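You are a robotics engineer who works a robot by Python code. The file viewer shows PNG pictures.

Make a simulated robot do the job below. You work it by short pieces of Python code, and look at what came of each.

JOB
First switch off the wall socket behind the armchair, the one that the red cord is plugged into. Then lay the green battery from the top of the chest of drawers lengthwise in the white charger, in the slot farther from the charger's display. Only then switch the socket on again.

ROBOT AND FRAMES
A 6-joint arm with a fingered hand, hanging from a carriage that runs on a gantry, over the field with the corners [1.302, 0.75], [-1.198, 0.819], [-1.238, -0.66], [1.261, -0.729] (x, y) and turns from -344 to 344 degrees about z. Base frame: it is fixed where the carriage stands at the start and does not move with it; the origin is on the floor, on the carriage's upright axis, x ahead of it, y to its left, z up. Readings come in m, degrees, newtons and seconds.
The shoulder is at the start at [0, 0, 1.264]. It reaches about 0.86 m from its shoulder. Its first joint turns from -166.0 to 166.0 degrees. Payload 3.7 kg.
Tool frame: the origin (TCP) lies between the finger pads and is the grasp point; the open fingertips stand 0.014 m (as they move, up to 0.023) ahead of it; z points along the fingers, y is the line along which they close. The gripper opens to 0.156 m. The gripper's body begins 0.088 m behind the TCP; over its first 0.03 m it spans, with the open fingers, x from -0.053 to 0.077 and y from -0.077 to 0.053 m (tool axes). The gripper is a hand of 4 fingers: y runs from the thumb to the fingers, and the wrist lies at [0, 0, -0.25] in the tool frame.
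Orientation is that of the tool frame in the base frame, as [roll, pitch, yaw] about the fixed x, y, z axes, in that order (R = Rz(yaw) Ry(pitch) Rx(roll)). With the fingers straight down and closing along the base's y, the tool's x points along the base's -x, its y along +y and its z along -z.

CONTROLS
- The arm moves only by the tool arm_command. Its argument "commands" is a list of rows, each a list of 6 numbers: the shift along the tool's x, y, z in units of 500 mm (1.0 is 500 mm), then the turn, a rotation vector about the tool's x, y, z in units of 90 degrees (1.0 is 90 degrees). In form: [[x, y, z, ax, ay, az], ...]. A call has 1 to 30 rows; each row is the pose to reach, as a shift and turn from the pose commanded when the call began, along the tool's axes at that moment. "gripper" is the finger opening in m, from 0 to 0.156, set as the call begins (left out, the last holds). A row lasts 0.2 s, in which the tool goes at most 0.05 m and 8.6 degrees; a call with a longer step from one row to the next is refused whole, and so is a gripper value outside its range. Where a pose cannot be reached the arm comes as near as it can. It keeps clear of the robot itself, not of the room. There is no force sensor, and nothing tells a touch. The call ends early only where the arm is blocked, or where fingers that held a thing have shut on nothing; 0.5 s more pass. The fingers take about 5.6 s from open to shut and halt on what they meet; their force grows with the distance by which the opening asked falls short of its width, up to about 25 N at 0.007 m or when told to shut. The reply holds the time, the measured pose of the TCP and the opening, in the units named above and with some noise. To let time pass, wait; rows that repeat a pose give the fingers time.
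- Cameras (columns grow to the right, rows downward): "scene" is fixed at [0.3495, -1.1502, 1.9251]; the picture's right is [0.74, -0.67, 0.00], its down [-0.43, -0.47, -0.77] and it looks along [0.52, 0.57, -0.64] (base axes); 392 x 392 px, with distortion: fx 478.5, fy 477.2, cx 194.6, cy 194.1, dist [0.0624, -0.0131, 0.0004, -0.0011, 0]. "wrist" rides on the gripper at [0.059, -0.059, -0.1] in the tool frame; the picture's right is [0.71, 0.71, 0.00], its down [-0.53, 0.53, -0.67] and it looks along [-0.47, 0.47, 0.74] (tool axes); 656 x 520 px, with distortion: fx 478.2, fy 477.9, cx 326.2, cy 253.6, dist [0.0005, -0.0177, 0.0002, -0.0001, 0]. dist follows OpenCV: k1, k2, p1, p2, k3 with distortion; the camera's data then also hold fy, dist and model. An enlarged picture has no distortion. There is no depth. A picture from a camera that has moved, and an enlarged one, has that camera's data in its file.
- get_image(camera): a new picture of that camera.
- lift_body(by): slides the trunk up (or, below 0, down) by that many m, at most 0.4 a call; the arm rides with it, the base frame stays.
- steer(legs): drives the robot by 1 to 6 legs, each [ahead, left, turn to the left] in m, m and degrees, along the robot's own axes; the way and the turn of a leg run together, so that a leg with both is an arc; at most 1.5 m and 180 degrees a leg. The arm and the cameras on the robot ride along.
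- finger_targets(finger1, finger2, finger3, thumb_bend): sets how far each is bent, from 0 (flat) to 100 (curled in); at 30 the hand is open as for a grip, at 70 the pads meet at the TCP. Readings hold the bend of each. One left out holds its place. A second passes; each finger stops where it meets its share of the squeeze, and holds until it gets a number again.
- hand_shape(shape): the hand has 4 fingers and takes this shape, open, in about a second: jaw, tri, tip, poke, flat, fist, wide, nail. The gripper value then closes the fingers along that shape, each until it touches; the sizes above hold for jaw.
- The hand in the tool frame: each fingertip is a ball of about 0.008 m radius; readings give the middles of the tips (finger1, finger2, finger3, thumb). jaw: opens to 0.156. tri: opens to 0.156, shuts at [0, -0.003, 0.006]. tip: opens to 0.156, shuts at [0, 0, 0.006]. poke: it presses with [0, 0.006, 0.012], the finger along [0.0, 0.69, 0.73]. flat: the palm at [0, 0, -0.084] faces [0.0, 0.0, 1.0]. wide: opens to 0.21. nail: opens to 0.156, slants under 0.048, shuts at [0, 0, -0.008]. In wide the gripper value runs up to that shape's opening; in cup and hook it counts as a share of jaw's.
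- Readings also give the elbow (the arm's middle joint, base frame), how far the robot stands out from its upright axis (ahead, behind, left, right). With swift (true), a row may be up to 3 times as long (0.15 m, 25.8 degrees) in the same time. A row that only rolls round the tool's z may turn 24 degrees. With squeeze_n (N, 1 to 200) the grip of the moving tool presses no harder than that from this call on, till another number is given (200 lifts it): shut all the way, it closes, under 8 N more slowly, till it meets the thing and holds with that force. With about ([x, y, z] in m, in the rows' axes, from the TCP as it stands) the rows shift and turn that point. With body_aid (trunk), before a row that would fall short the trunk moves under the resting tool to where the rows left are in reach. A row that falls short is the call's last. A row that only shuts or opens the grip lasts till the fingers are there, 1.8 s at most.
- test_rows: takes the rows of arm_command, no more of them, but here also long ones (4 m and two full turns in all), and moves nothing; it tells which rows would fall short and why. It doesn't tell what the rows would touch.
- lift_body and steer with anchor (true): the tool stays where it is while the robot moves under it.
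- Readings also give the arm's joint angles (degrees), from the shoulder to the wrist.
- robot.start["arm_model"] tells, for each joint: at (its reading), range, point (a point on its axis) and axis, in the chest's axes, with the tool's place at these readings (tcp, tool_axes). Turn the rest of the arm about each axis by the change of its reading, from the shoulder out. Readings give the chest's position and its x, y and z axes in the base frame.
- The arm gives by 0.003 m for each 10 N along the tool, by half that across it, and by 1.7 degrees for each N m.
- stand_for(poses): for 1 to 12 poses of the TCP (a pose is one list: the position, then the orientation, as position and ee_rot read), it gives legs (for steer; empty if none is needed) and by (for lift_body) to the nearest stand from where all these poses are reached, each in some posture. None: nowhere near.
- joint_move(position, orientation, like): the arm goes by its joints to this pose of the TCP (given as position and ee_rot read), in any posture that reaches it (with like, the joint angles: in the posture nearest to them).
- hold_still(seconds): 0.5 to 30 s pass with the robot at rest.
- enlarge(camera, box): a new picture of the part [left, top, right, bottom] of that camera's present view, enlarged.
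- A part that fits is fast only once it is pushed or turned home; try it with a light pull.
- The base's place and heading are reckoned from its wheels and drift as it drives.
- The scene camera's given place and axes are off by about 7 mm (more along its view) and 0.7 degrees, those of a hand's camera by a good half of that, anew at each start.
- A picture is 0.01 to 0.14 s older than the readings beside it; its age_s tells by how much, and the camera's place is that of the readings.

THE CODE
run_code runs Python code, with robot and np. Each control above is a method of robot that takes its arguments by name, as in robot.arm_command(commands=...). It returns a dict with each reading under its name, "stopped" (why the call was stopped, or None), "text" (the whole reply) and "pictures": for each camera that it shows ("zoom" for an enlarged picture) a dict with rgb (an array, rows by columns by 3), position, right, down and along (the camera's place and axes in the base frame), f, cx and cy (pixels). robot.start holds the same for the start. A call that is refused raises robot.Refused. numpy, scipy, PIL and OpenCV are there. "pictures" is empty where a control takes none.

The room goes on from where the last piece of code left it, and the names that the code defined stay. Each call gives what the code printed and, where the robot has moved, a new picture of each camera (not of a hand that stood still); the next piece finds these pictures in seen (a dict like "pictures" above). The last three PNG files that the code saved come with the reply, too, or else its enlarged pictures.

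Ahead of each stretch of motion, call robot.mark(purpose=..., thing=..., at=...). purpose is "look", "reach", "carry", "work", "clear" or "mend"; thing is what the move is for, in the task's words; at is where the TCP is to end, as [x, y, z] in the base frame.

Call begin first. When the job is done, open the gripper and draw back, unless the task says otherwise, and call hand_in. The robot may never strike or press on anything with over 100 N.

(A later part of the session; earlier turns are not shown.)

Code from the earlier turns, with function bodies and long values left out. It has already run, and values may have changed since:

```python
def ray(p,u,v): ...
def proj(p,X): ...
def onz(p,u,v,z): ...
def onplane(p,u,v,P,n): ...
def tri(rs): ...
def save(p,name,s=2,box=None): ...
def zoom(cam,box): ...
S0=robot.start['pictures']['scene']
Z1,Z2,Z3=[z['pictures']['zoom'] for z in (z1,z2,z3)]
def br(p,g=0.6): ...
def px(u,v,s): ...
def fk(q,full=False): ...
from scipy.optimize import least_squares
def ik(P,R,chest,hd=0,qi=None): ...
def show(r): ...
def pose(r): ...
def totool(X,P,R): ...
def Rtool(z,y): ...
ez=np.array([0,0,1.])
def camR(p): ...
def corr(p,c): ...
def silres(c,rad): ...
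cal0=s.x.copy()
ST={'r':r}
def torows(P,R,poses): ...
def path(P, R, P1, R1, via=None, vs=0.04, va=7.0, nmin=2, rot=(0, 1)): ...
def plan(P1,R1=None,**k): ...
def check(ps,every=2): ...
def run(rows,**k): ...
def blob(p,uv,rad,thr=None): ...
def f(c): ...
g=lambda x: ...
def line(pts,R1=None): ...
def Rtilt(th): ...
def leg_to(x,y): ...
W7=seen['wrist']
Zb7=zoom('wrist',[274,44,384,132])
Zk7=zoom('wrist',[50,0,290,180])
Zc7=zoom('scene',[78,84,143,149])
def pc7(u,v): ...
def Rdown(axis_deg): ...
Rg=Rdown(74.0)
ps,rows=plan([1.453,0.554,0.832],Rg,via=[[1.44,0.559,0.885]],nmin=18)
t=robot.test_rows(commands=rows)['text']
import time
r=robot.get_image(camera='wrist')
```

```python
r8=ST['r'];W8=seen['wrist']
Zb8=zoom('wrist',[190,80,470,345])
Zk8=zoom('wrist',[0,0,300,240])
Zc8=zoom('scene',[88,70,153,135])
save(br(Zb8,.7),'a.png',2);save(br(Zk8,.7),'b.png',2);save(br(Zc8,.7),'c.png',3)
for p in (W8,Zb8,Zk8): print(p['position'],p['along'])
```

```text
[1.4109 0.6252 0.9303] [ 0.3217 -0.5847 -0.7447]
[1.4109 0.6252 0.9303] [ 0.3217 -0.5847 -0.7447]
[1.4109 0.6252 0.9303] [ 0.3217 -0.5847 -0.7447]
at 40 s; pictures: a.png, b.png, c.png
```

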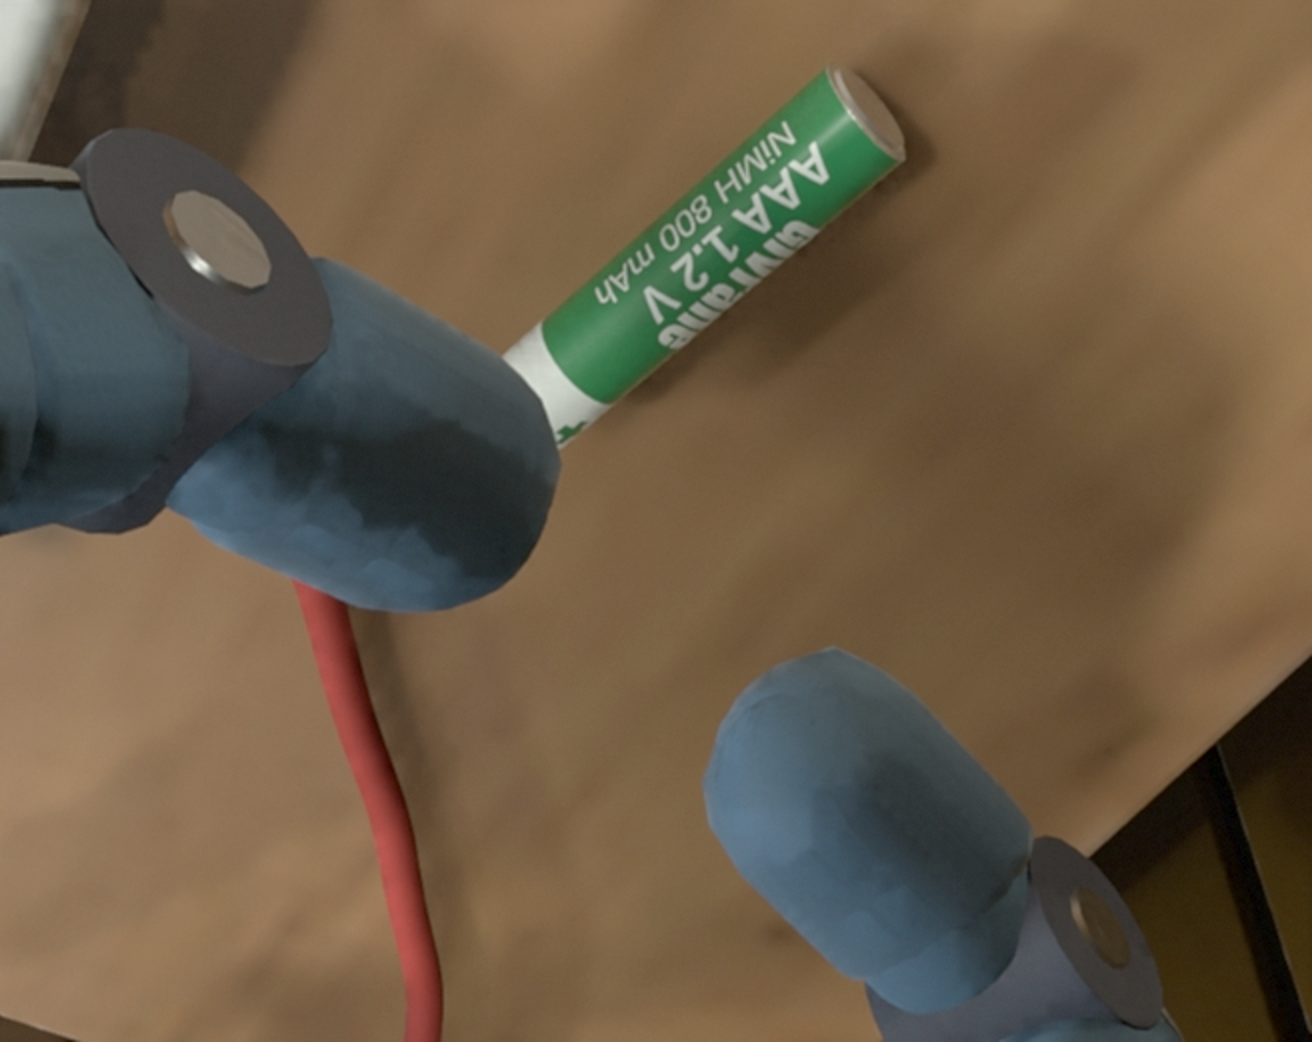

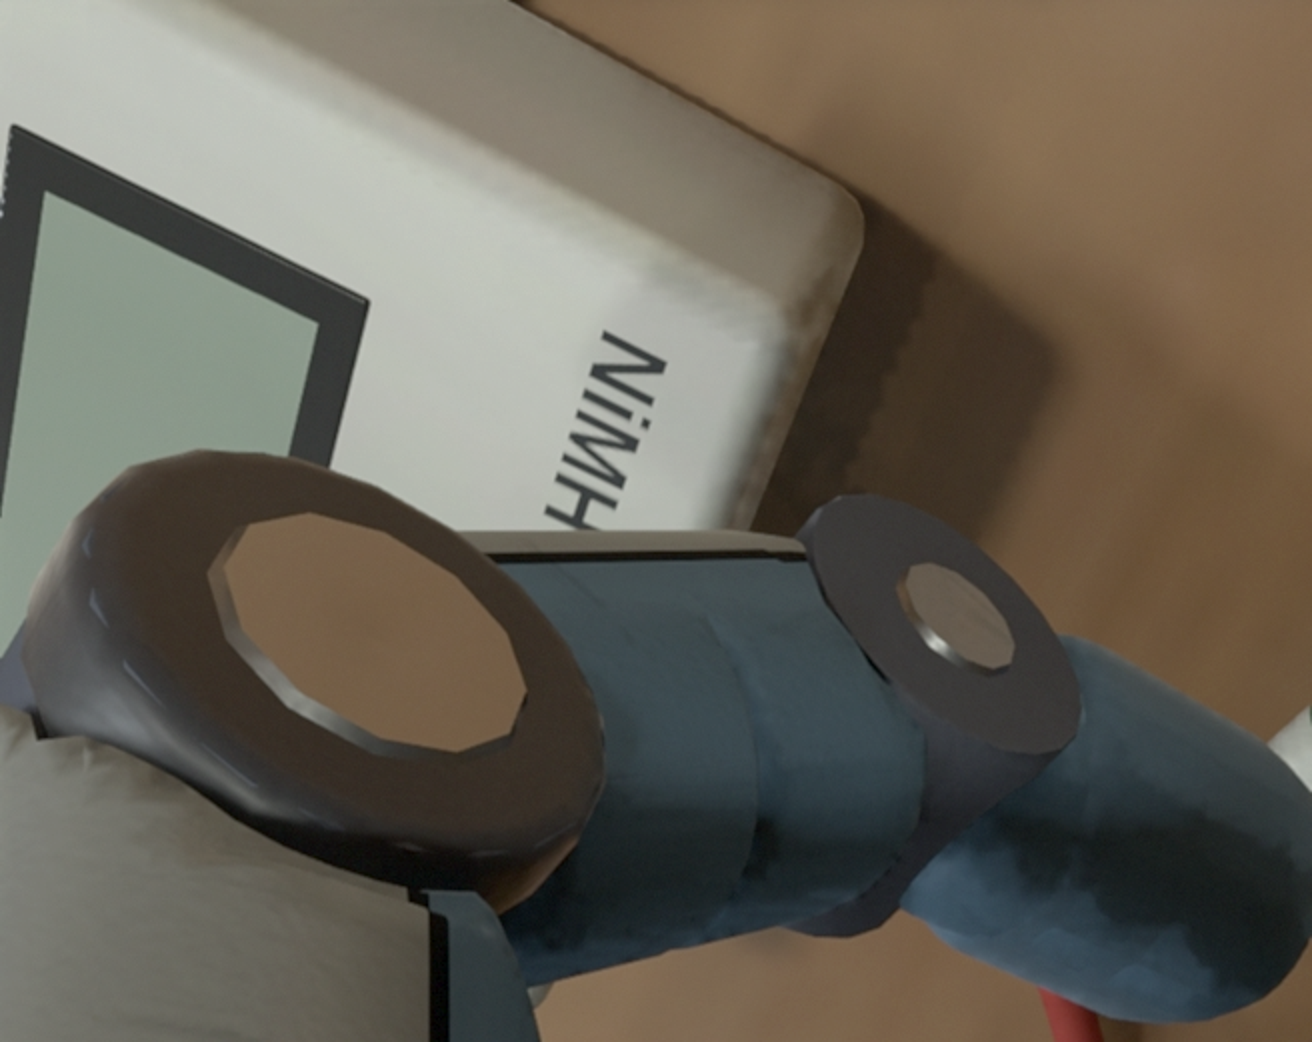

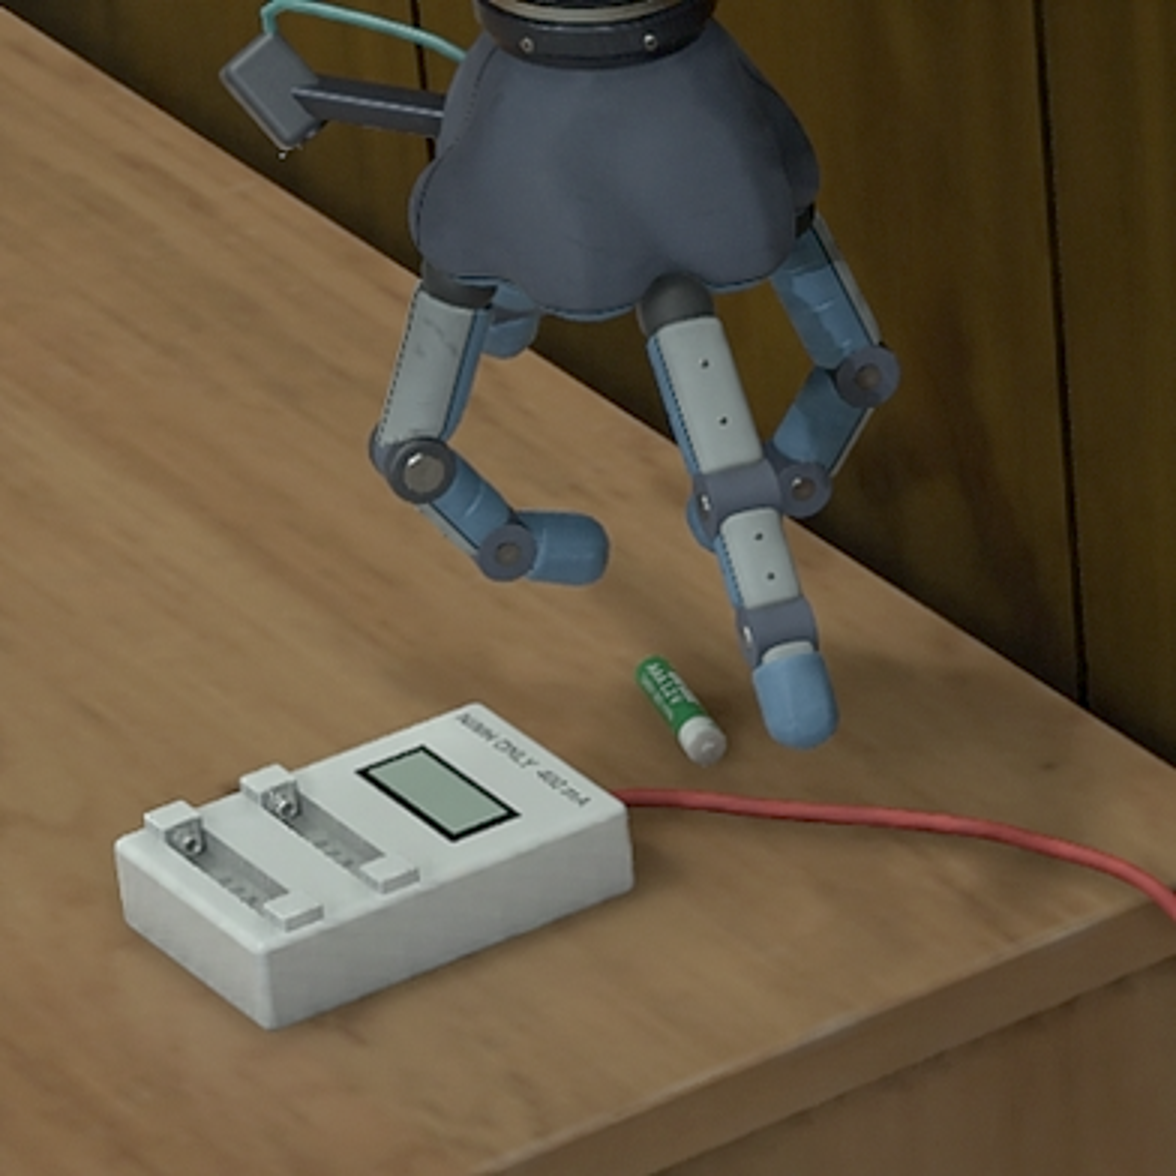

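```python
P8,R8=pose(r8)
h=lambda u,v:px(u,v,2); t3=lambda u,v:px(u,v,3)
OBS={ 'dA':[('7',Zk7,h(682,8)),('8',Zk8,h(12,125)),('s',Zc7,pc7(493,313))],
 'dB':[('7',Zk7,h(897,173)),('8',Zk8,h(370,300)),('s',Zc7,pc7(606,268))],
 'dC':[('7',Zk7,h(608,540)),('s',Zc7,pc7(771,385))],
 'dD':[('7',Zk7,h(397,410)),('s',Zc7,pc7(657,432))],
 'iA':[('7',Zk7,h(688,58)),('8',Zk8,h(46,191))],
 'iB':[('7',Zk7,h(855,184)),('8',Zk8,h(319,324))],
 'dot':[('7',Zk7,h(1066,291)),('8',Zk8,h(645,425))],
 'minus':[('7',Zb7,h(1031,283)),('8',Zb8,h(871,109))],
 'V':[('7',Zb7,h(602,551)),('8',Zb8,h(648,289))],
 'N':[('7',Zb7,h(895,291)),('8',Zb8,h(786,124))],
 'corner':[('7',W7,(277,255.5)),('8',W8,(334,394))],
 'nub':[('7',Zb7,h(277,752)),('s',Zc7,pc7(1082,270))]}
SIL=[('8',Zb8,[0,-0.0187,-0.008],[h(*u) for u in [(503,357),(540,400),(560,460),(548,520),(517,573),(480,598),(430,612),(380,610)]]),
     ('8',Zb8,[0,0.019,-0.008],[h(*u) for u in [(880,668),(833,647),(775,668),(735,705),(716,742),(704,790),(716,835)]]),
     ('s',Zc8,[0,-0.0187,-0.008],[t3(*u) for u in [(580,514),(600,523),(609,548),(603,572),(582,585)]]),
     ('s',Zc8,[-0.1152,0,-0.0112],[t3(*u) for u in [(766,725),(778,742),(802,748),(826,740),(838,715)]])]
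def BA(OBS,SIL,views,usesil=True):
    names=list(OBS);X0=np.array([tri([ray(p,*uv) for _,p,uv in OBS[n]])[0] for n in names])
    nv=len(views)
    def cam(x,k,p):
        if k=='s': return corr(p,x[6:12])
        if k in views:
            i=views.index(k);return corr(corr(p,x[13+6*i:19+6*i]),x[:6])
        return corr(p,x[:6])
    def f(x):
        X=x[13+6*nv:].reshape(-1,3);o=[]
        for n,Xi in zip(names,X):
            for k,p,uv in OBS[n]:
                o+=list((proj(cam(x,k,p),Xi)[0]-uv)/(0.8 if k=='s' else max(0.8,p['f']*0.0007)))
        if usesil:
          for k,p,t,pts in SIL:
            pc=cam(x,k,p);Xc=P8+R8@np.array(t)
            for uv in pts:
                oo,d=ray(pc,*uv);o.append((np.linalg.norm(np.cross(Xc-oo,d))-x[12])/0.001)
        pr=[x[:3]/.004,x[3:6]/np.radians(.4),x[6:9]/.02,x[9:12]/np.radians(.7),[(x[12]-.009)/.002]]
        for i in range(nv): pr+=[x[13+6*i:16+6*i]/.001,x[16+6*i:19+6*i]/np.radians(.2)]
        return np.r_[o,np.concatenate(pr)]
    s=least_squares(f,np.r_[np.zeros(12),.009,np.zeros(6*nv),X0.ravel()],x_scale=0.001)
    x=s.x;print('cost',s.cost,'cal',x[:3],np.degrees(x[3:6]),'rad',x[12],'scene',x[6:9],np.degrees(x[9:12]))
    for i in range(nv): print(' view',views[i],x[13+6*i:16+6*i],np.degrees(x[16+6*i:19+6*i]))
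    return x,dict(zip(names,x[13+6*nv:].reshape(-1,3))),cam
for us in (False,True):
    x,PT,cam=BA(OBS,SIL,['7'],us)
    for n in PT: print('  ',n,PT[n])
    print('len',np.linalg.norm(PT['minus']-PT['nub']))
K8=cam(x,'8',Zk8);C8=cam(x,'s',Zc8)
ztab=PT['minus'][2]-0.00525
print('charger bottom corner',onz(K8,*h(868,205),ztab),'top',onz(K8,*h(790,315),PT['dot'][2]))
print('scene corner',onz(C8,*t3(268,1031),ztab),onz(C8,*t3(264,953),PT['dot'][2]))
for nm,uv,off in [('th k2',h(960,613),0.011),('th k1',h(372,630),0.013),('k2 rim',h(850,495),0.010),('k1 rim',h(200,450),0.011)]:
    print(nm,totool(onplane(K8,*uv,P8+off*R8[:,0],R8[:,0]),P8,R8))
for nm,uv,off in [('th k2',t3(508,553),-0.011),('th k1',t3(424,472),-0.013),('f2 k2',t3(804,488),-0.011),('f2 k1',t3(868,376),-0.011)]:
    print('scene',nm,totool(onplane(C8,*uv,P8+off*R8[:,0],R8[:,0]),P8,R8))
```

```text
cost 0.9860233227507581 cal [-0.     -0.0004 -0.0025] [ 0.0694 -0.0989  0.0274] rad 0.008999999999999998 scene [ 0.004  -0.0001  0.0017] [-0.2075  0.005   0.0419]
 view 7 [-0.0003 -0.0004 -0.    ] [ 0.0651 -0.075   0.0303]
   dA [1.354  0.5519 0.8012]
   dB [1.3748 0.5514 0.801 ]
   dC [1.3734 0.5055 0.8013]
   dD [1.3527 0.506  0.8009]
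   iA [1.3563 0.5489 0.8016]
   iB [1.3724 0.5485 0.8016]
   dot [1.3923 0.5518 0.8012]
   minus [1.4603 0.5748 0.7804]
   V [1.451  0.5525 0.7844]
   N [1.4543 0.5707 0.7818]
   corner [1.5361 0.4072 0.7746]
   nub [1.448  0.5322 0.7806]
len 0.044392230486864186
cost 7.100741847402118 cal [ 0.0013  0.0047 -0.0067] [-0.0959 -0.1554  0.2312] rad 0.008594779938168061 scene [ 0.0051  0.0165 -0.0043] [0.2996 0.0053 0.2658]
 view 7 [0.0002 0.     0.0006] [ 0.0253 -0.0047  0.0472]
   dA [1.3557 0.5515 0.8075]
   dB [1.3765 0.5509 0.8075]
   dC [1.375  0.5048 0.8075]
   dD [1.3543 0.5055 0.8071]
   iA [1.358  0.5485 0.8079]
   iB [1.3741 0.5481 0.808 ]
   dot [1.3941 0.5513 0.8077]
   minus [1.462  0.5744 0.7878]
   V [1.4528 0.552  0.7916]
   N [1.456  0.5702 0.7891]
   corner [1.5375 0.4064 0.782 ]
   nub [1.4499 0.5315 0.7873]
len 0.04454171605991781
charger bottom corner [1.4007 0.5615 0.7825] top [1.4003 0.5631 0.8077]
scene corner [1.2891 0.4968 0.7825] [1.288  0.4914 0.8077]
th k2 [ 0.011  -0.0408 -0.0195]
th k1 [ 0.013  -0.0597 -0.0473]
k2 rim [ 0.01   -0.0473 -0.0152]
k1 rim [ 0.011  -0.0667 -0.0419]
scene th k2 [-0.011  -0.0401 -0.0164]
scene th k1 [-0.013  -0.0599 -0.0448]
scene f2 k2 [-0.011   0.0403 -0.0162]
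scene f2 k1 [-0.011   0.0601 -0.0435]
at 40 s; pictures: none, as the robot has not moved
```

```python
xBA=x.copy();cal=x[:6].copy();calS=x[6:12].copy()
G=np.array([1.4564,0.5545,0.7835])
pts=[P8+np.array([0.55,0.55,0])*(G-P8)-0.007*ez]+[G+d*ez for d in (0.029,0.017,0.009,0.004,0.0015,0)]
robot.mark(purpose='reach',thing='green battery',at=[float(v) for v in G])
r=run(line(pts,Rdown(74.2)),gripper=0.0185);r9=r
Zb9=zoom('wrist',[190,100,470,365])
Zc9=zoom('scene',[88,78,153,143])
save(br(Zb9,.7),'a.png',2);save(br(Zc9,.7),'c.png',3)
```

```text
{'stopped': None, 'clock': 41.8, 'position': [1.4564, 0.5555, 0.7835], 'ee_rot': [179.8, 0.0, 74.1], 'grip_width': 0.0199, 'shape': 'nail', 'bend': [5.0, 71.0, 3.0, 59.0], 'fingertips': [[0.113, 0.0007, -0.0084], [0.0002, 0.0169, -0.0086], [-0.1131, -0.0007, -0.0111], [0.0004, -0.0184, -0.0077]], 'joint angles': [3.5, 5.4, 0.0, 56.3, 0.0, -61.5, 10.5], 'elbow': [1.2369, 0.5742, 1.1869], "joints allow a turn about the tool's z of": [160.0, -180.0], 'trunk travel left (down, up)': [-0.591, 0.088], 'robot x, y, heading': [1.1727, 0.5832, -1.8], 'stands out': [0.356, 0.094, 0.105, 0.14], 'chest position': [1.173, 0.5817, 1.5239]}
at 42 s; pictures: scene, wrist, a.png, c.png
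```

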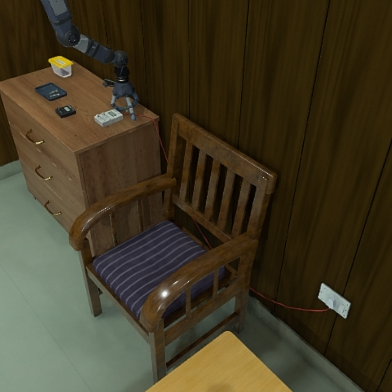

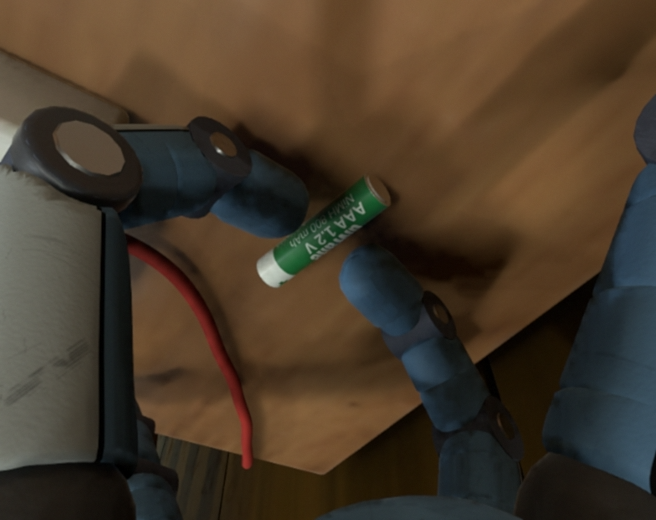

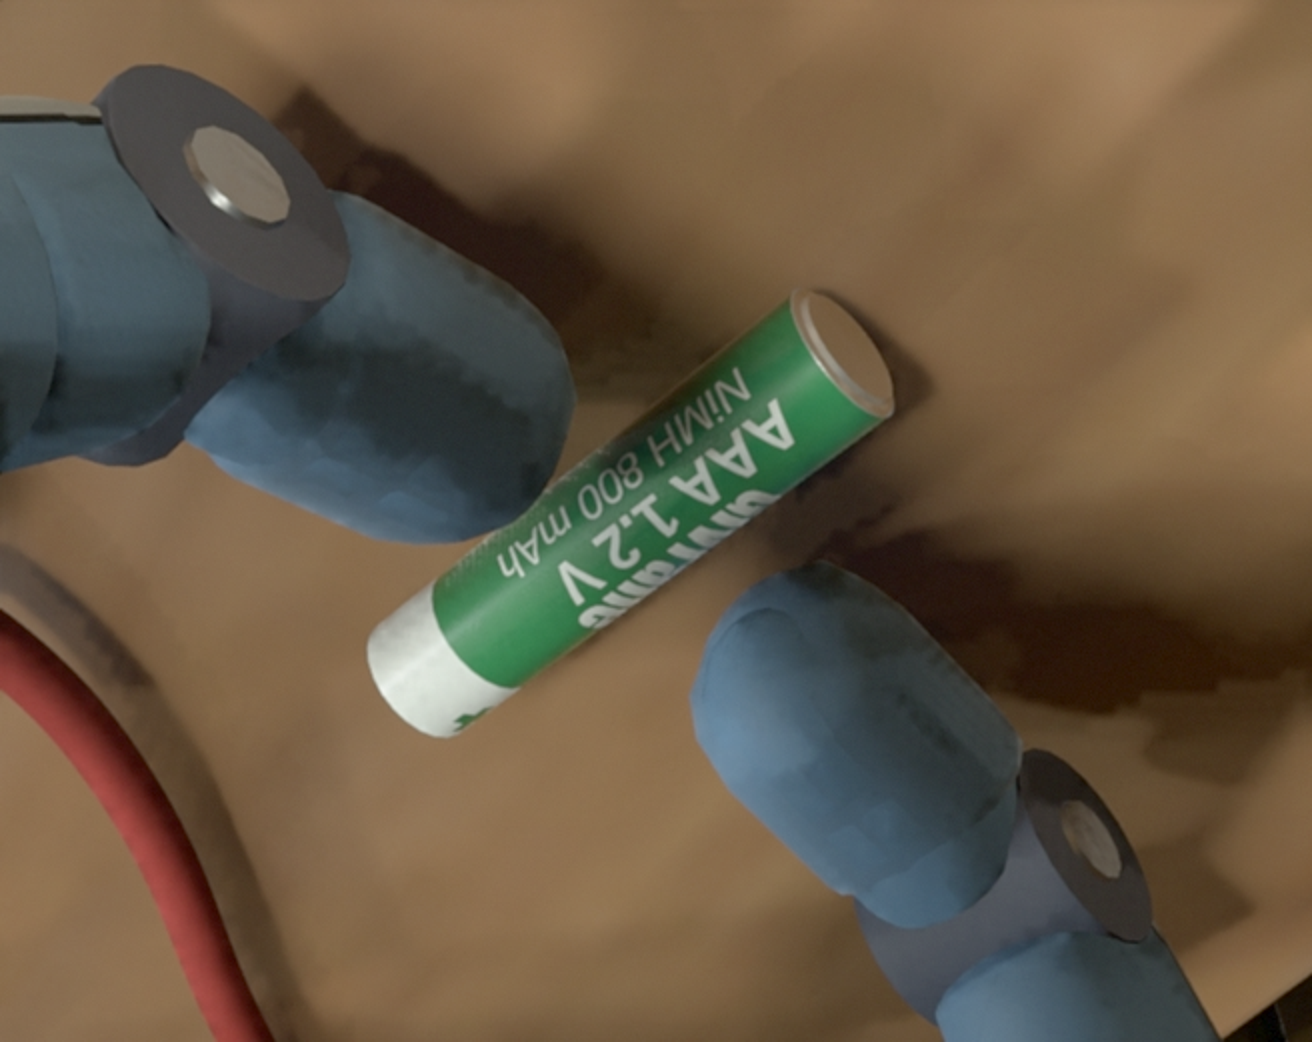

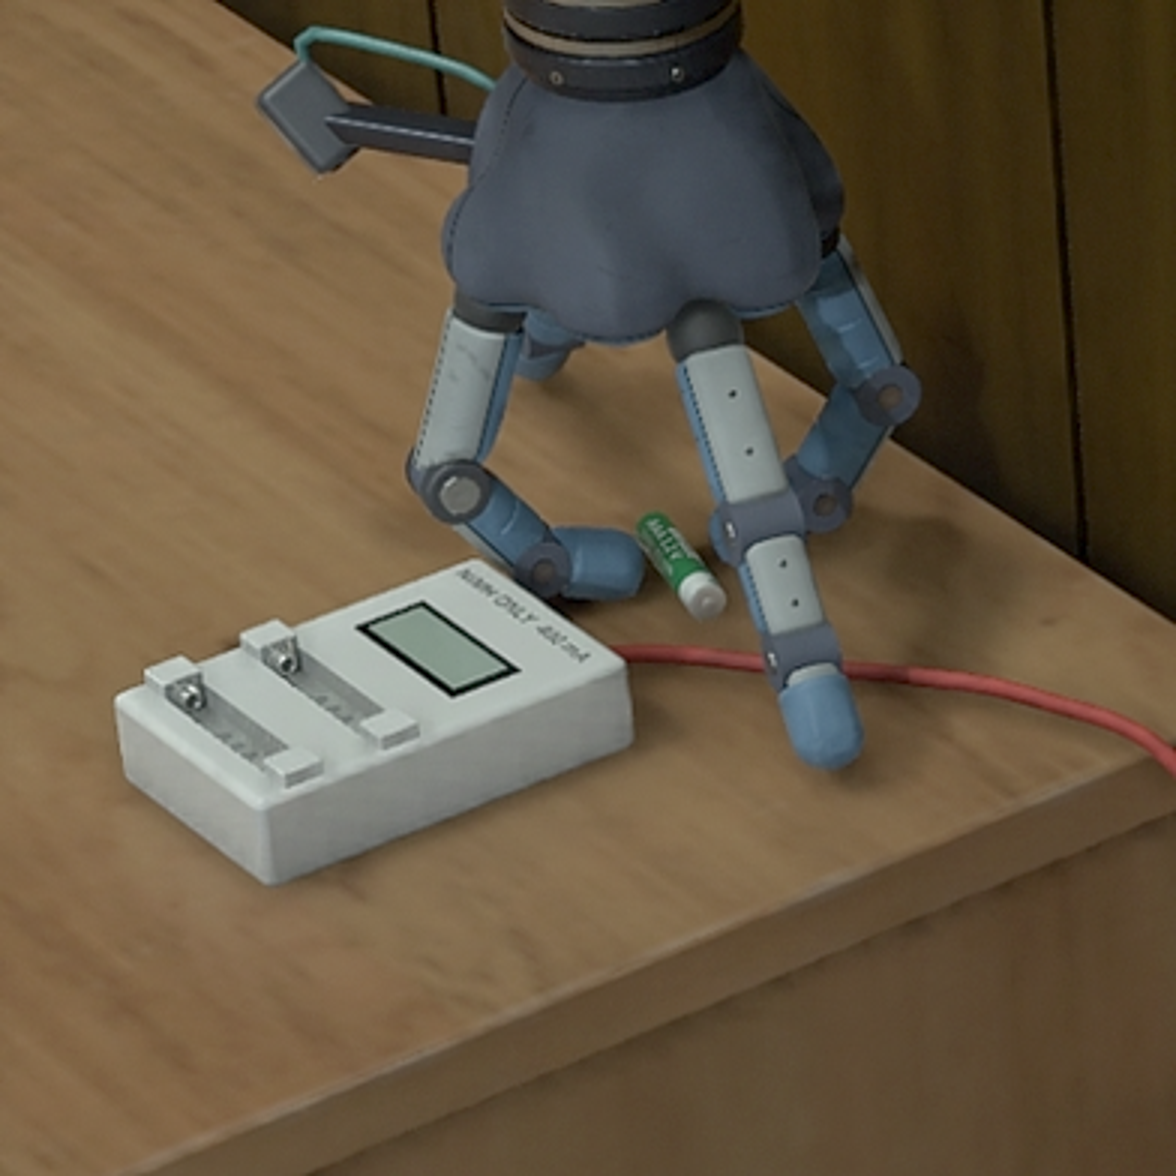

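```python
W9=seen['wrist'];P9,R9=pose(r9)
OBS['minus'].append(('9',Zb9,h(849,347)));OBS['V'].append(('9',Zb9,h(563,564)));OBS['N'].append(('9',Zb9,h(738,369)));OBS['corner'].append(('9',W9,(323,475)))
x,PT,cam=BA(OBS,SIL,['7','9'],True)
for n in ('minus','nub','V','corner','dot'): print(n,PT[n])
B9=corr(Zb9,x[:6]);B9b=cam(x,'9',Zb9)
def intool(X): return totool(camR(B9)@camR(B9b).T@(X-B9b['position'])+B9['position'],P9,R9)
print('tool frame',intool(PT['minus']),intool(PT['nub']),intool(PT['corner']))
```

```text
cost 8.697282475505876 cal [ 0.0012  0.0047 -0.0062] [-0.0972 -0.1131  0.3085] rad 0.008598994732916717 scene [ 0.0046  0.017  -0.0008] [0.3284 0.0069 0.2781]
 view 7 [ 0.0002 -0.      0.0007] [ 0.0298 -0.0067  0.0555]
 view 9 [-0.0005 -0.0006  0.0007] [ 0.0817  0.0226 -0.0519]
minus [1.462  0.5744 0.7881]
nub [1.4501 0.5316 0.7874]
V [1.4525 0.5524 0.7926]
corner [1.5365 0.4077 0.783 ]
dot [1.3943 0.5514 0.8078]
tool frame [ 0.02    0.0006 -0.0057] [-0.0245  0.0009 -0.005 ] [-0.1201  0.1177 -0.0004]
at 42 s; pictures: none, as the robot has not moved
```

```python
cal=x[:6].copy();calS=x[6:12].copy()
robot.mark(purpose='reach',thing='green battery',at=[float(v) for v in G])
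row=[-0.0012/.5,0.0007/.5,0.0003/.5,0,0,0]
r=run([row]*5,gripper=0.0,squeeze_n=5);r10=r
Zb10=zoom('wrist',[190,100,470,365])
save(br(Zb10,.7),'a.png',2)
```

```text
{'stopped': None, 'clock': 43.2, 'position': [1.4574, 0.5536, 0.7821], 'ee_rot': [179.8, 0.0, 74.1], 'grip_width': 0.0052, 'shape': 'nail', 'bend': [11.0, 74.0, 12.0, 63.0], 'fingertips': [[0.1067, 0.0001, -0.0044], [0.0006, 0.0112, -0.0085], [-0.1076, 0.0002, -0.0054], [0.0005, -0.0103, -0.0081]], 'joint angles': [3.8, 5.5, 0.0, 56.1, 0.1, -61.4, 10.1], 'elbow': [1.243, 0.5767, 1.193], "joints allow a turn about the tool's z of": [160.0, -180.0], 'trunk travel left (down, up)': [-0.591, 0.088], 'robot x, y, heading': [1.1727, 0.5832, -1.8], 'stands out': [0.351, 0.094, 0.098, 0.135], 'chest position': [1.173, 0.5817, 1.5239]}
at 43 s; pictures: scene, wrist, a.png
```

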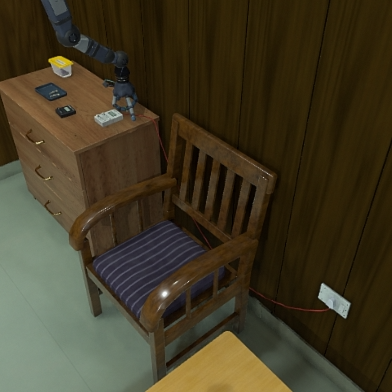

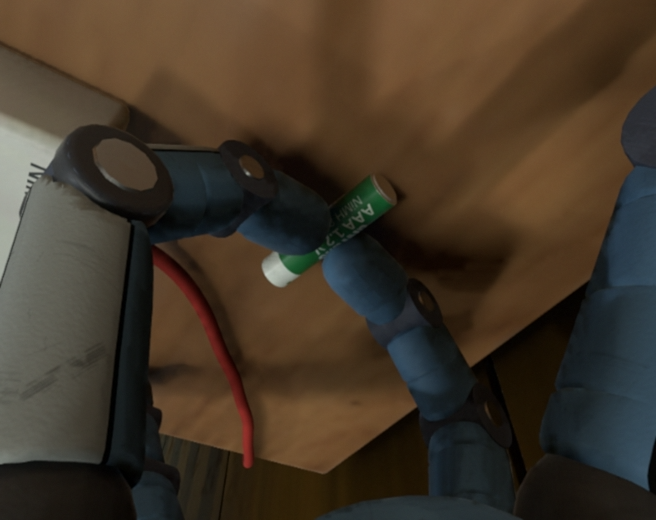

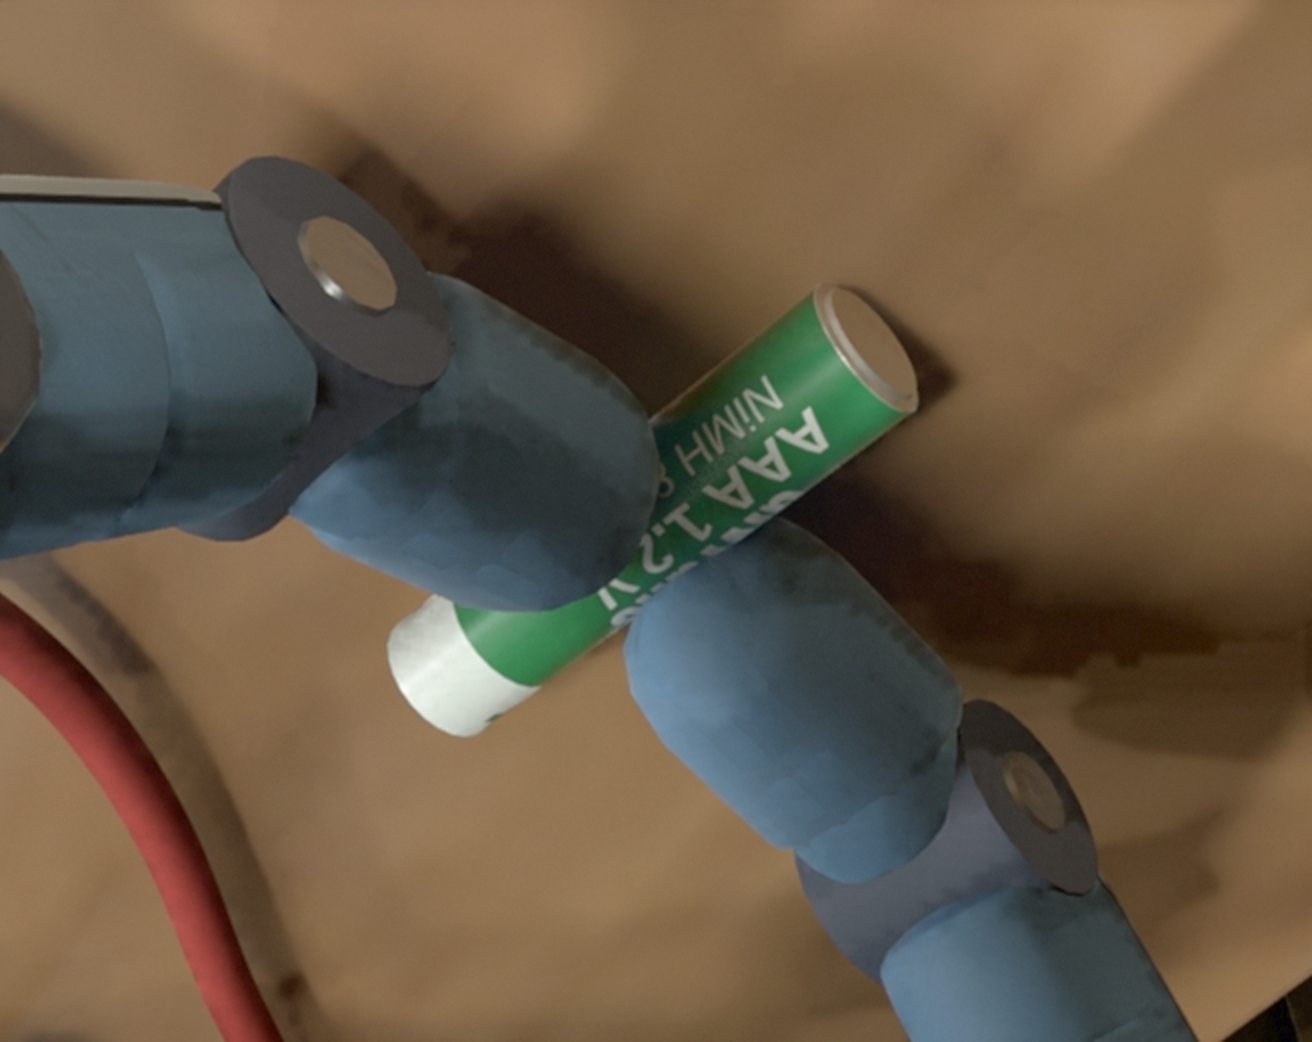

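```python
Zc10=zoom('scene',[88,78,153,143])
a_=np.concatenate([br(Zc9,.8)[140:280,150:310],br(Zc10,.8)[140:280,150:310]],1)
save(a_,'a.png',5)
Zt10=zoom('wrist',[265,185,395,295]);save(br(Zt10,.6),'b.png',2)
P10,R10=pose(r10);B10=corr(Zb10,cal)
print(Zb10['position'],P10+R10@[0.0593,-0.0593,-0.1])
# cylinder fit from silhouette + end
def cylfit(p,edge,minus,P,R,plus_rim=None,rad=0.00525):
    rs=[ray(p,*uv) for uv in edge];rs=[(R.T@(o-P),R.T@d) for o,d in rs]
    om,dm=ray(p,*minus);om,dm=R.T@(om-P),R.T@dm
    def ax(x): return np.array([np.cos(x[1])*np.cos(x[2]),np.sin(x[1])*np.cos(x[2]),np.sin(x[2])])
    def f(x):
        M=om+x[0]*dm;a=ax(x);o_=[]
        for o,d in rs:
            n=np.cross(d,a);o_.append((abs((M-o)@n)/np.linalg.norm(n)-rad)/1e-4)
        return o_+[x[2]/0.2]
    s=least_squares(f,[0.12,0,0]);return om+s.x[0]*dm,ax(s.x),s.fun
print(cylfit(B10,[h(*u) for u in [(812,292),(700,383),(430,601),(905,418),(820,481),(541,686)]],h(873,341),P10,R10))
```

```text
[1.4156 0.6263 0.8822] [1.4163 0.627  0.8819]
(array([ 0.0205,  0.0014, -0.0033]), array([ 0.999 , -0.0214, -0.0403]), array([-1.5755, -1.2807,  0.3748,  1.4408,  1.2869, -0.4017, -0.2014]))
at 43 s; pictures: a.png, b.png
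```

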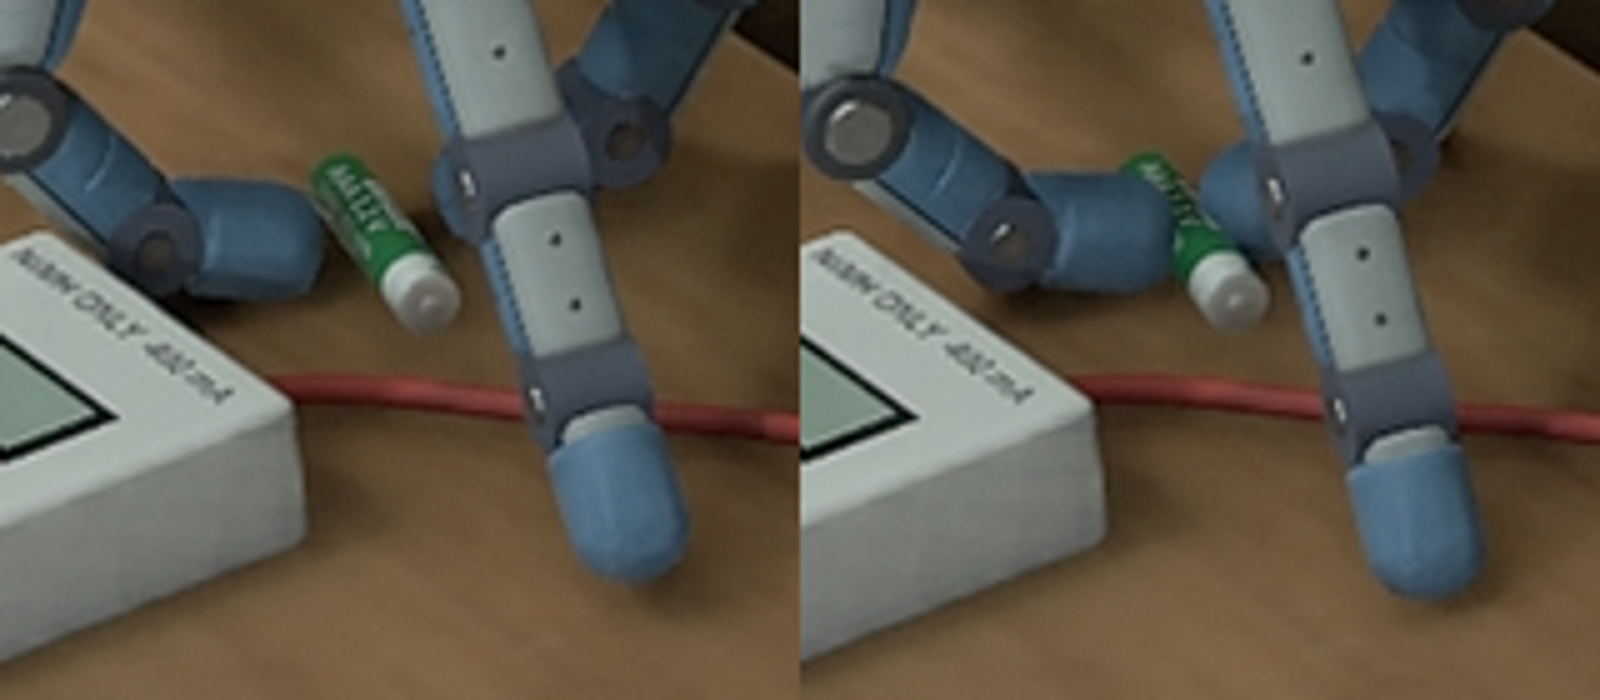

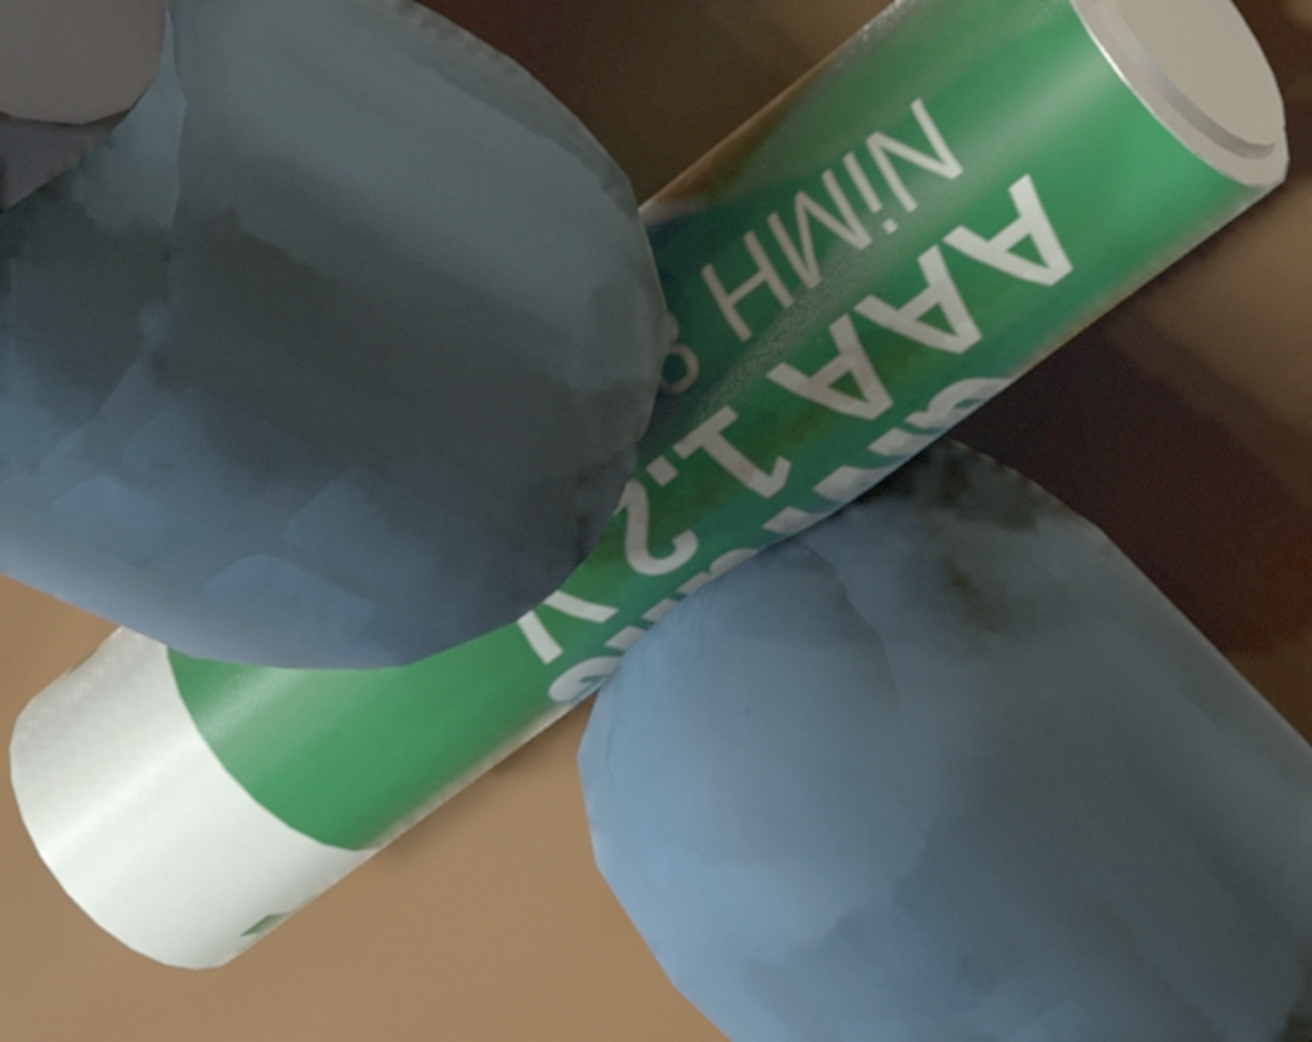

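```python
robot.mark(purpose='carry',thing='green battery',at=[1.303,0.53,0.808])
r=run([[0,0,-d/.5,0,0,0] for d in (0.003,0.008,0.014)]);r11=r
Zb11=zoom('wrist',[190,100,470,365]);Zc11=zoom('scene',[88,78,153,143])
save(br(Zb11,.7),'a.png',2);save(br(Zc11,.8),'b.png',6,box=(25,170,225,305))
```

```text
{'stopped': None, 'clock': 44.1, 'position': [1.458, 0.5527, 0.797], 'ee_rot': [179.7, -0.1, 74.1], 'grip_width': 0.0052, 'shape': 'nail', 'bend': [23.0, 74.0, 19.0, 63.0], 'fingertips': [[0.0948, -0.0001, 0.0018], [0.0006, 0.0112, -0.0085], [-0.099, -0.0006, 0.0011], [0.0005, -0.0103, -0.0081]], 'joint angles': [3.8, 3.6, 0.0, 62.3, 0.0, -65.6, 10.1], 'elbow': [1.2308, 0.5772, 1.1864], "joints allow a turn about the tool's z of": [160.0, -180.0], 'trunk travel left (down, up)': [-0.591, 0.088], 'robot x, y, heading': [1.1727, 0.5832, -1.8], 'stands out': [0.351, 0.094, 0.094, 0.127], 'chest position': [1.173, 0.5817, 1.5239]}
at 44 s; pictures: scene, wrist, a.png, b.png
```

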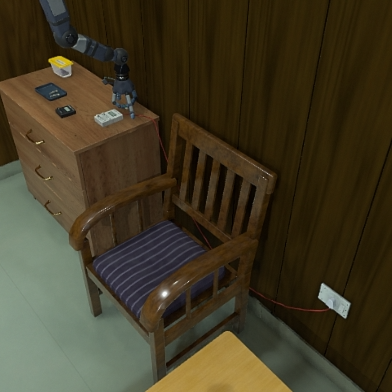

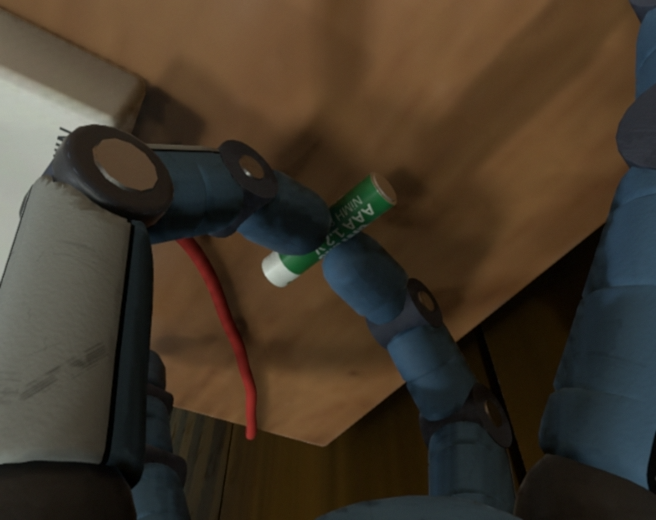

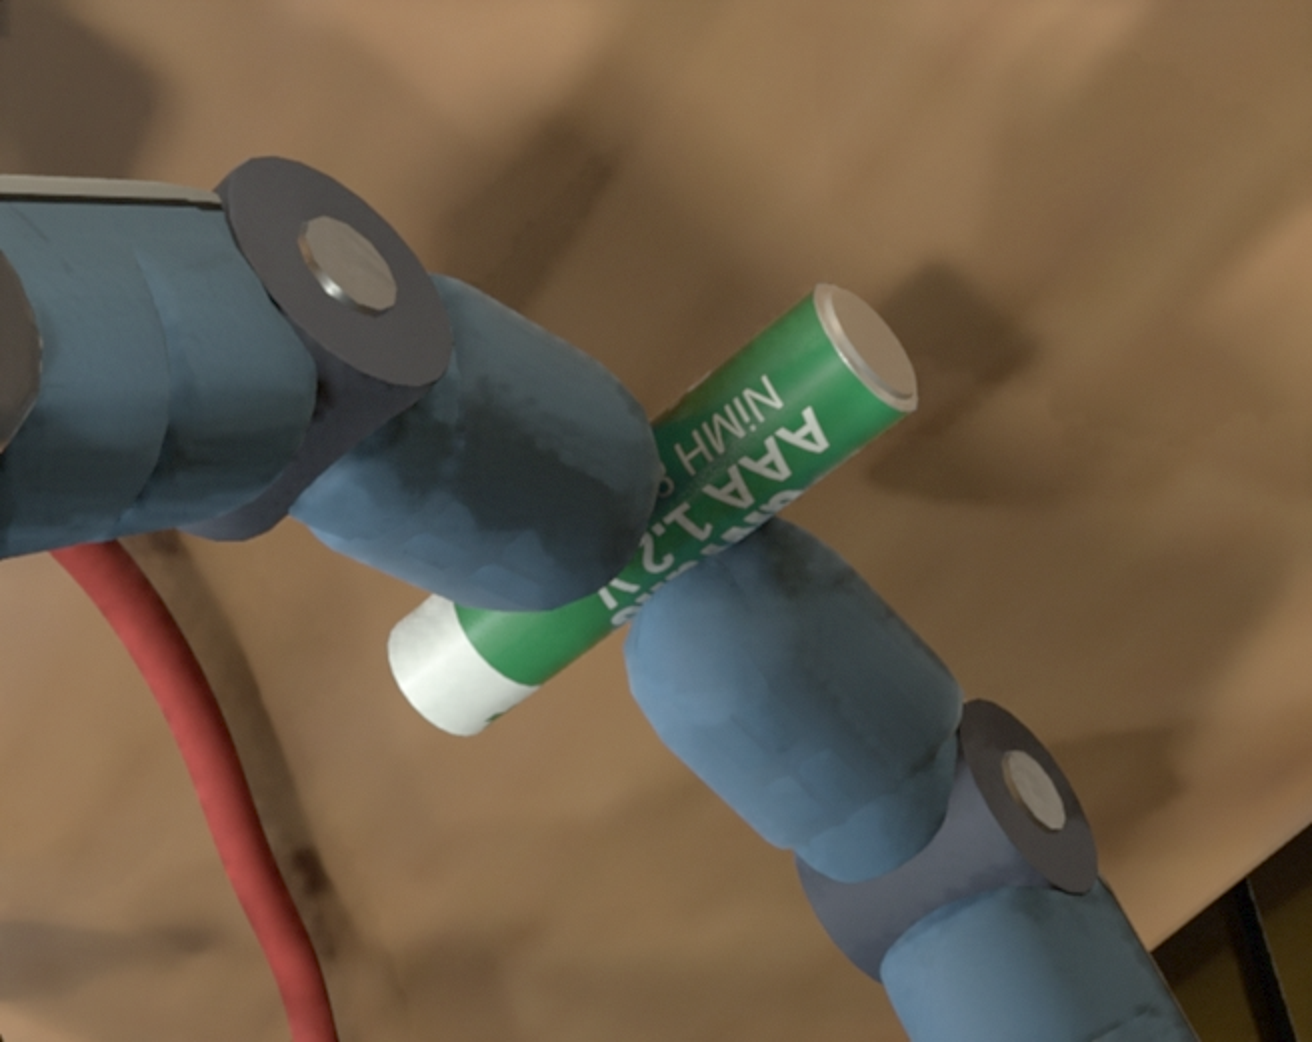

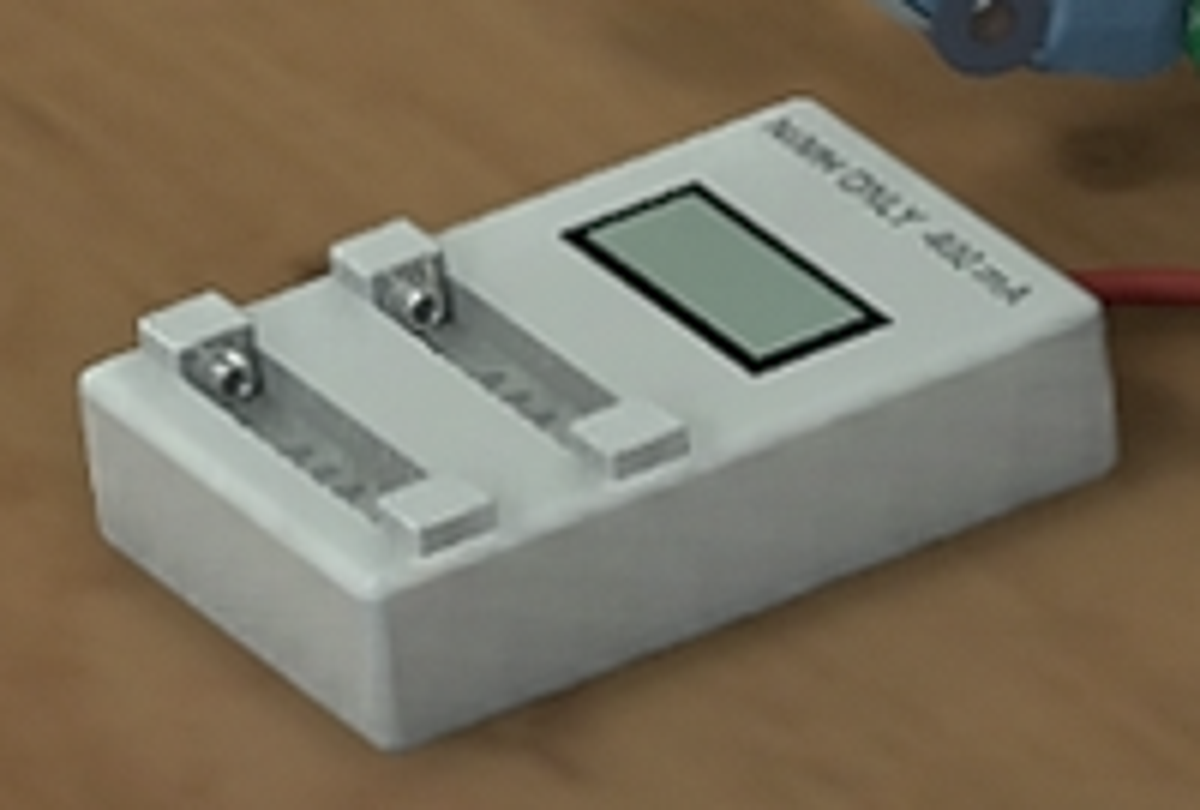

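```python
C11=corr(Zc11,calS)
c6=lambda u,v:tuple(np.array(px(u,v,6))+[25,170])
print('disp',[onz(C11,*c6(*u),0.8078) for u in [(560,235),(697,181),(893,321),(756,377)]],PT['dA'],PT['dD'])
fb=np.array([onz(C11,*c6(*u),0.8118) for u in [(139,322),(212,291),(252,324),(178,354)]])
nb=np.array([onz(C11,*c6(*u),0.8118) for u in [(378,501),(452,471),(497,503),(421,534)]])
print(fb,nb,onz(C11,*c6(422,557),0.8076))
SC=(fb.mean(0)+nb.mean(0))/2;d=fb.mean(0)-nb.mean(0);print(SC,np.degrees(np.arctan2(d[1],d[0])))
ps,rows=plan([SC[0],SC[1]+0.001,0.832],Rdown(88.4),via=[[1.458,0.5527,0.85],[1.45,0.551,0.865],[1.33,0.533,0.855]],vs=0.016,rot=(0.25,0.95))
check(ps,1);print(robot.test_rows(commands=rows)['text'])
```

```text
disp [array([1.3556, 0.5508, 0.8078]), array([1.3764, 0.5504, 0.8078]), array([1.3742, 0.5042, 0.8078]), array([1.3535, 0.5043, 0.8078])] [1.3561 0.5516 0.8075] [1.3546 0.5057 0.807 ]
[[1.3004 0.5623 0.8118]
 [1.3115 0.5626 0.8118]
 [1.3106 0.5522 0.8118]
 [1.2996 0.5522 0.8118]] [[1.2979 0.5049 0.8118]
 [1.3087 0.5048 0.8118]
 [1.3085 0.4945 0.8118]
 [1.2973 0.4947 0.8118]] [1.2979 0.4962 0.8076]
[1.3043 0.5285 0.8118] 87.55265130268513
0 [1.458 0.553 0.803] [  4.   3.   0.  65.  -0. -67.  10.] 0.0 el [1.23 0.58 1.19] wr [1.46 0.55 1.05]
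1 [1.457 0.553 0.816] [  4.   2.   0.  69.  -0. -71.  10.] 0.0 el [1.22 0.58 1.19] wr [1.46 0.55 1.07]
2 [1.453 0.552 0.831] [  4.  -0.   0.  75.  -0. -75.  10.] 0.0 el [1.21 0.58 1.18] wr [1.45 0.55 1.08]
3 [1.443 0.55  0.843] [  5.  -3.   0.  81.  -0. -78.   8.] 0.0 el [1.19 0.58 1.18] wr [1.44 0.55 1.09]
4 [1.429 0.548 0.85 ] [  6.  -6.   0.  85.  -0. -79.   5.] 0.0 el [1.18 0.58 1.18] wr [1.43 0.55 1.1 ]
5 [1.413 0.546 0.852] [  7.  -8.   0.  88.  -0. -80.   2.] 0.0 el [1.16 0.58 1.18] wr [1.41 0.55 1.1 ]
6 [1.398 0.543 0.853] [  8. -11.   0.  91.  -0. -80.  -0.] 0.0 el [1.15 0.59 1.18] wr [1.4  0.54 1.1 ]
7 [1.382 0.541 0.853] [  9. -13.   0.  93.  -0. -80.  -3.] 0.0 el [1.13 0.59 1.19] wr [1.38 0.54 1.1 ]
8 [1.366 0.539 0.851] [ 11. -15.   0.  94.  -0. -79.  -6.] 0.0 el [1.12 0.59 1.19] wr [1.37 0.54 1.1 ]
9 [1.351 0.536 0.849] [ 13. -18.   0.  95.  -0. -78.  -9.] 0.0 el [1.11 0.6  1.19] wr [1.35 0.54 1.1 ]
10 [1.336 0.534 0.845] [ 15. -20.   0.  96.  -0. -76. -12.] 0.0 el [1.1  0.6  1.19] wr [1.34 0.53 1.1 ]
11 [1.321 0.532 0.841] [ 17. -21.   0.  96.  -0. -75. -16.] 0.0 el [1.09 0.61 1.2 ] wr [1.32 0.53 1.09]
12 [1.309 0.53  0.835] [ 19. -23.   0.  96.   0. -73. -19.] 0.0 el [1.08 0.62 1.2 ] wr [1.31 0.53 1.09]
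13 [1.304 0.53  0.832] [ 20. -23.   0.  95.   0. -72. -20.] 0.0 el [1.08 0.62 1.2 ] wr [1.3  0.53 1.08]
every row is in reach
fingertips at the last pose, as now bent (base frame): [[1.307, 0.625, 0.83], [1.315, 0.53, 0.84], [1.301, 0.431, 0.831], [1.294, 0.53, 0.84]]
at 44 s; pictures: scene, wrist
```

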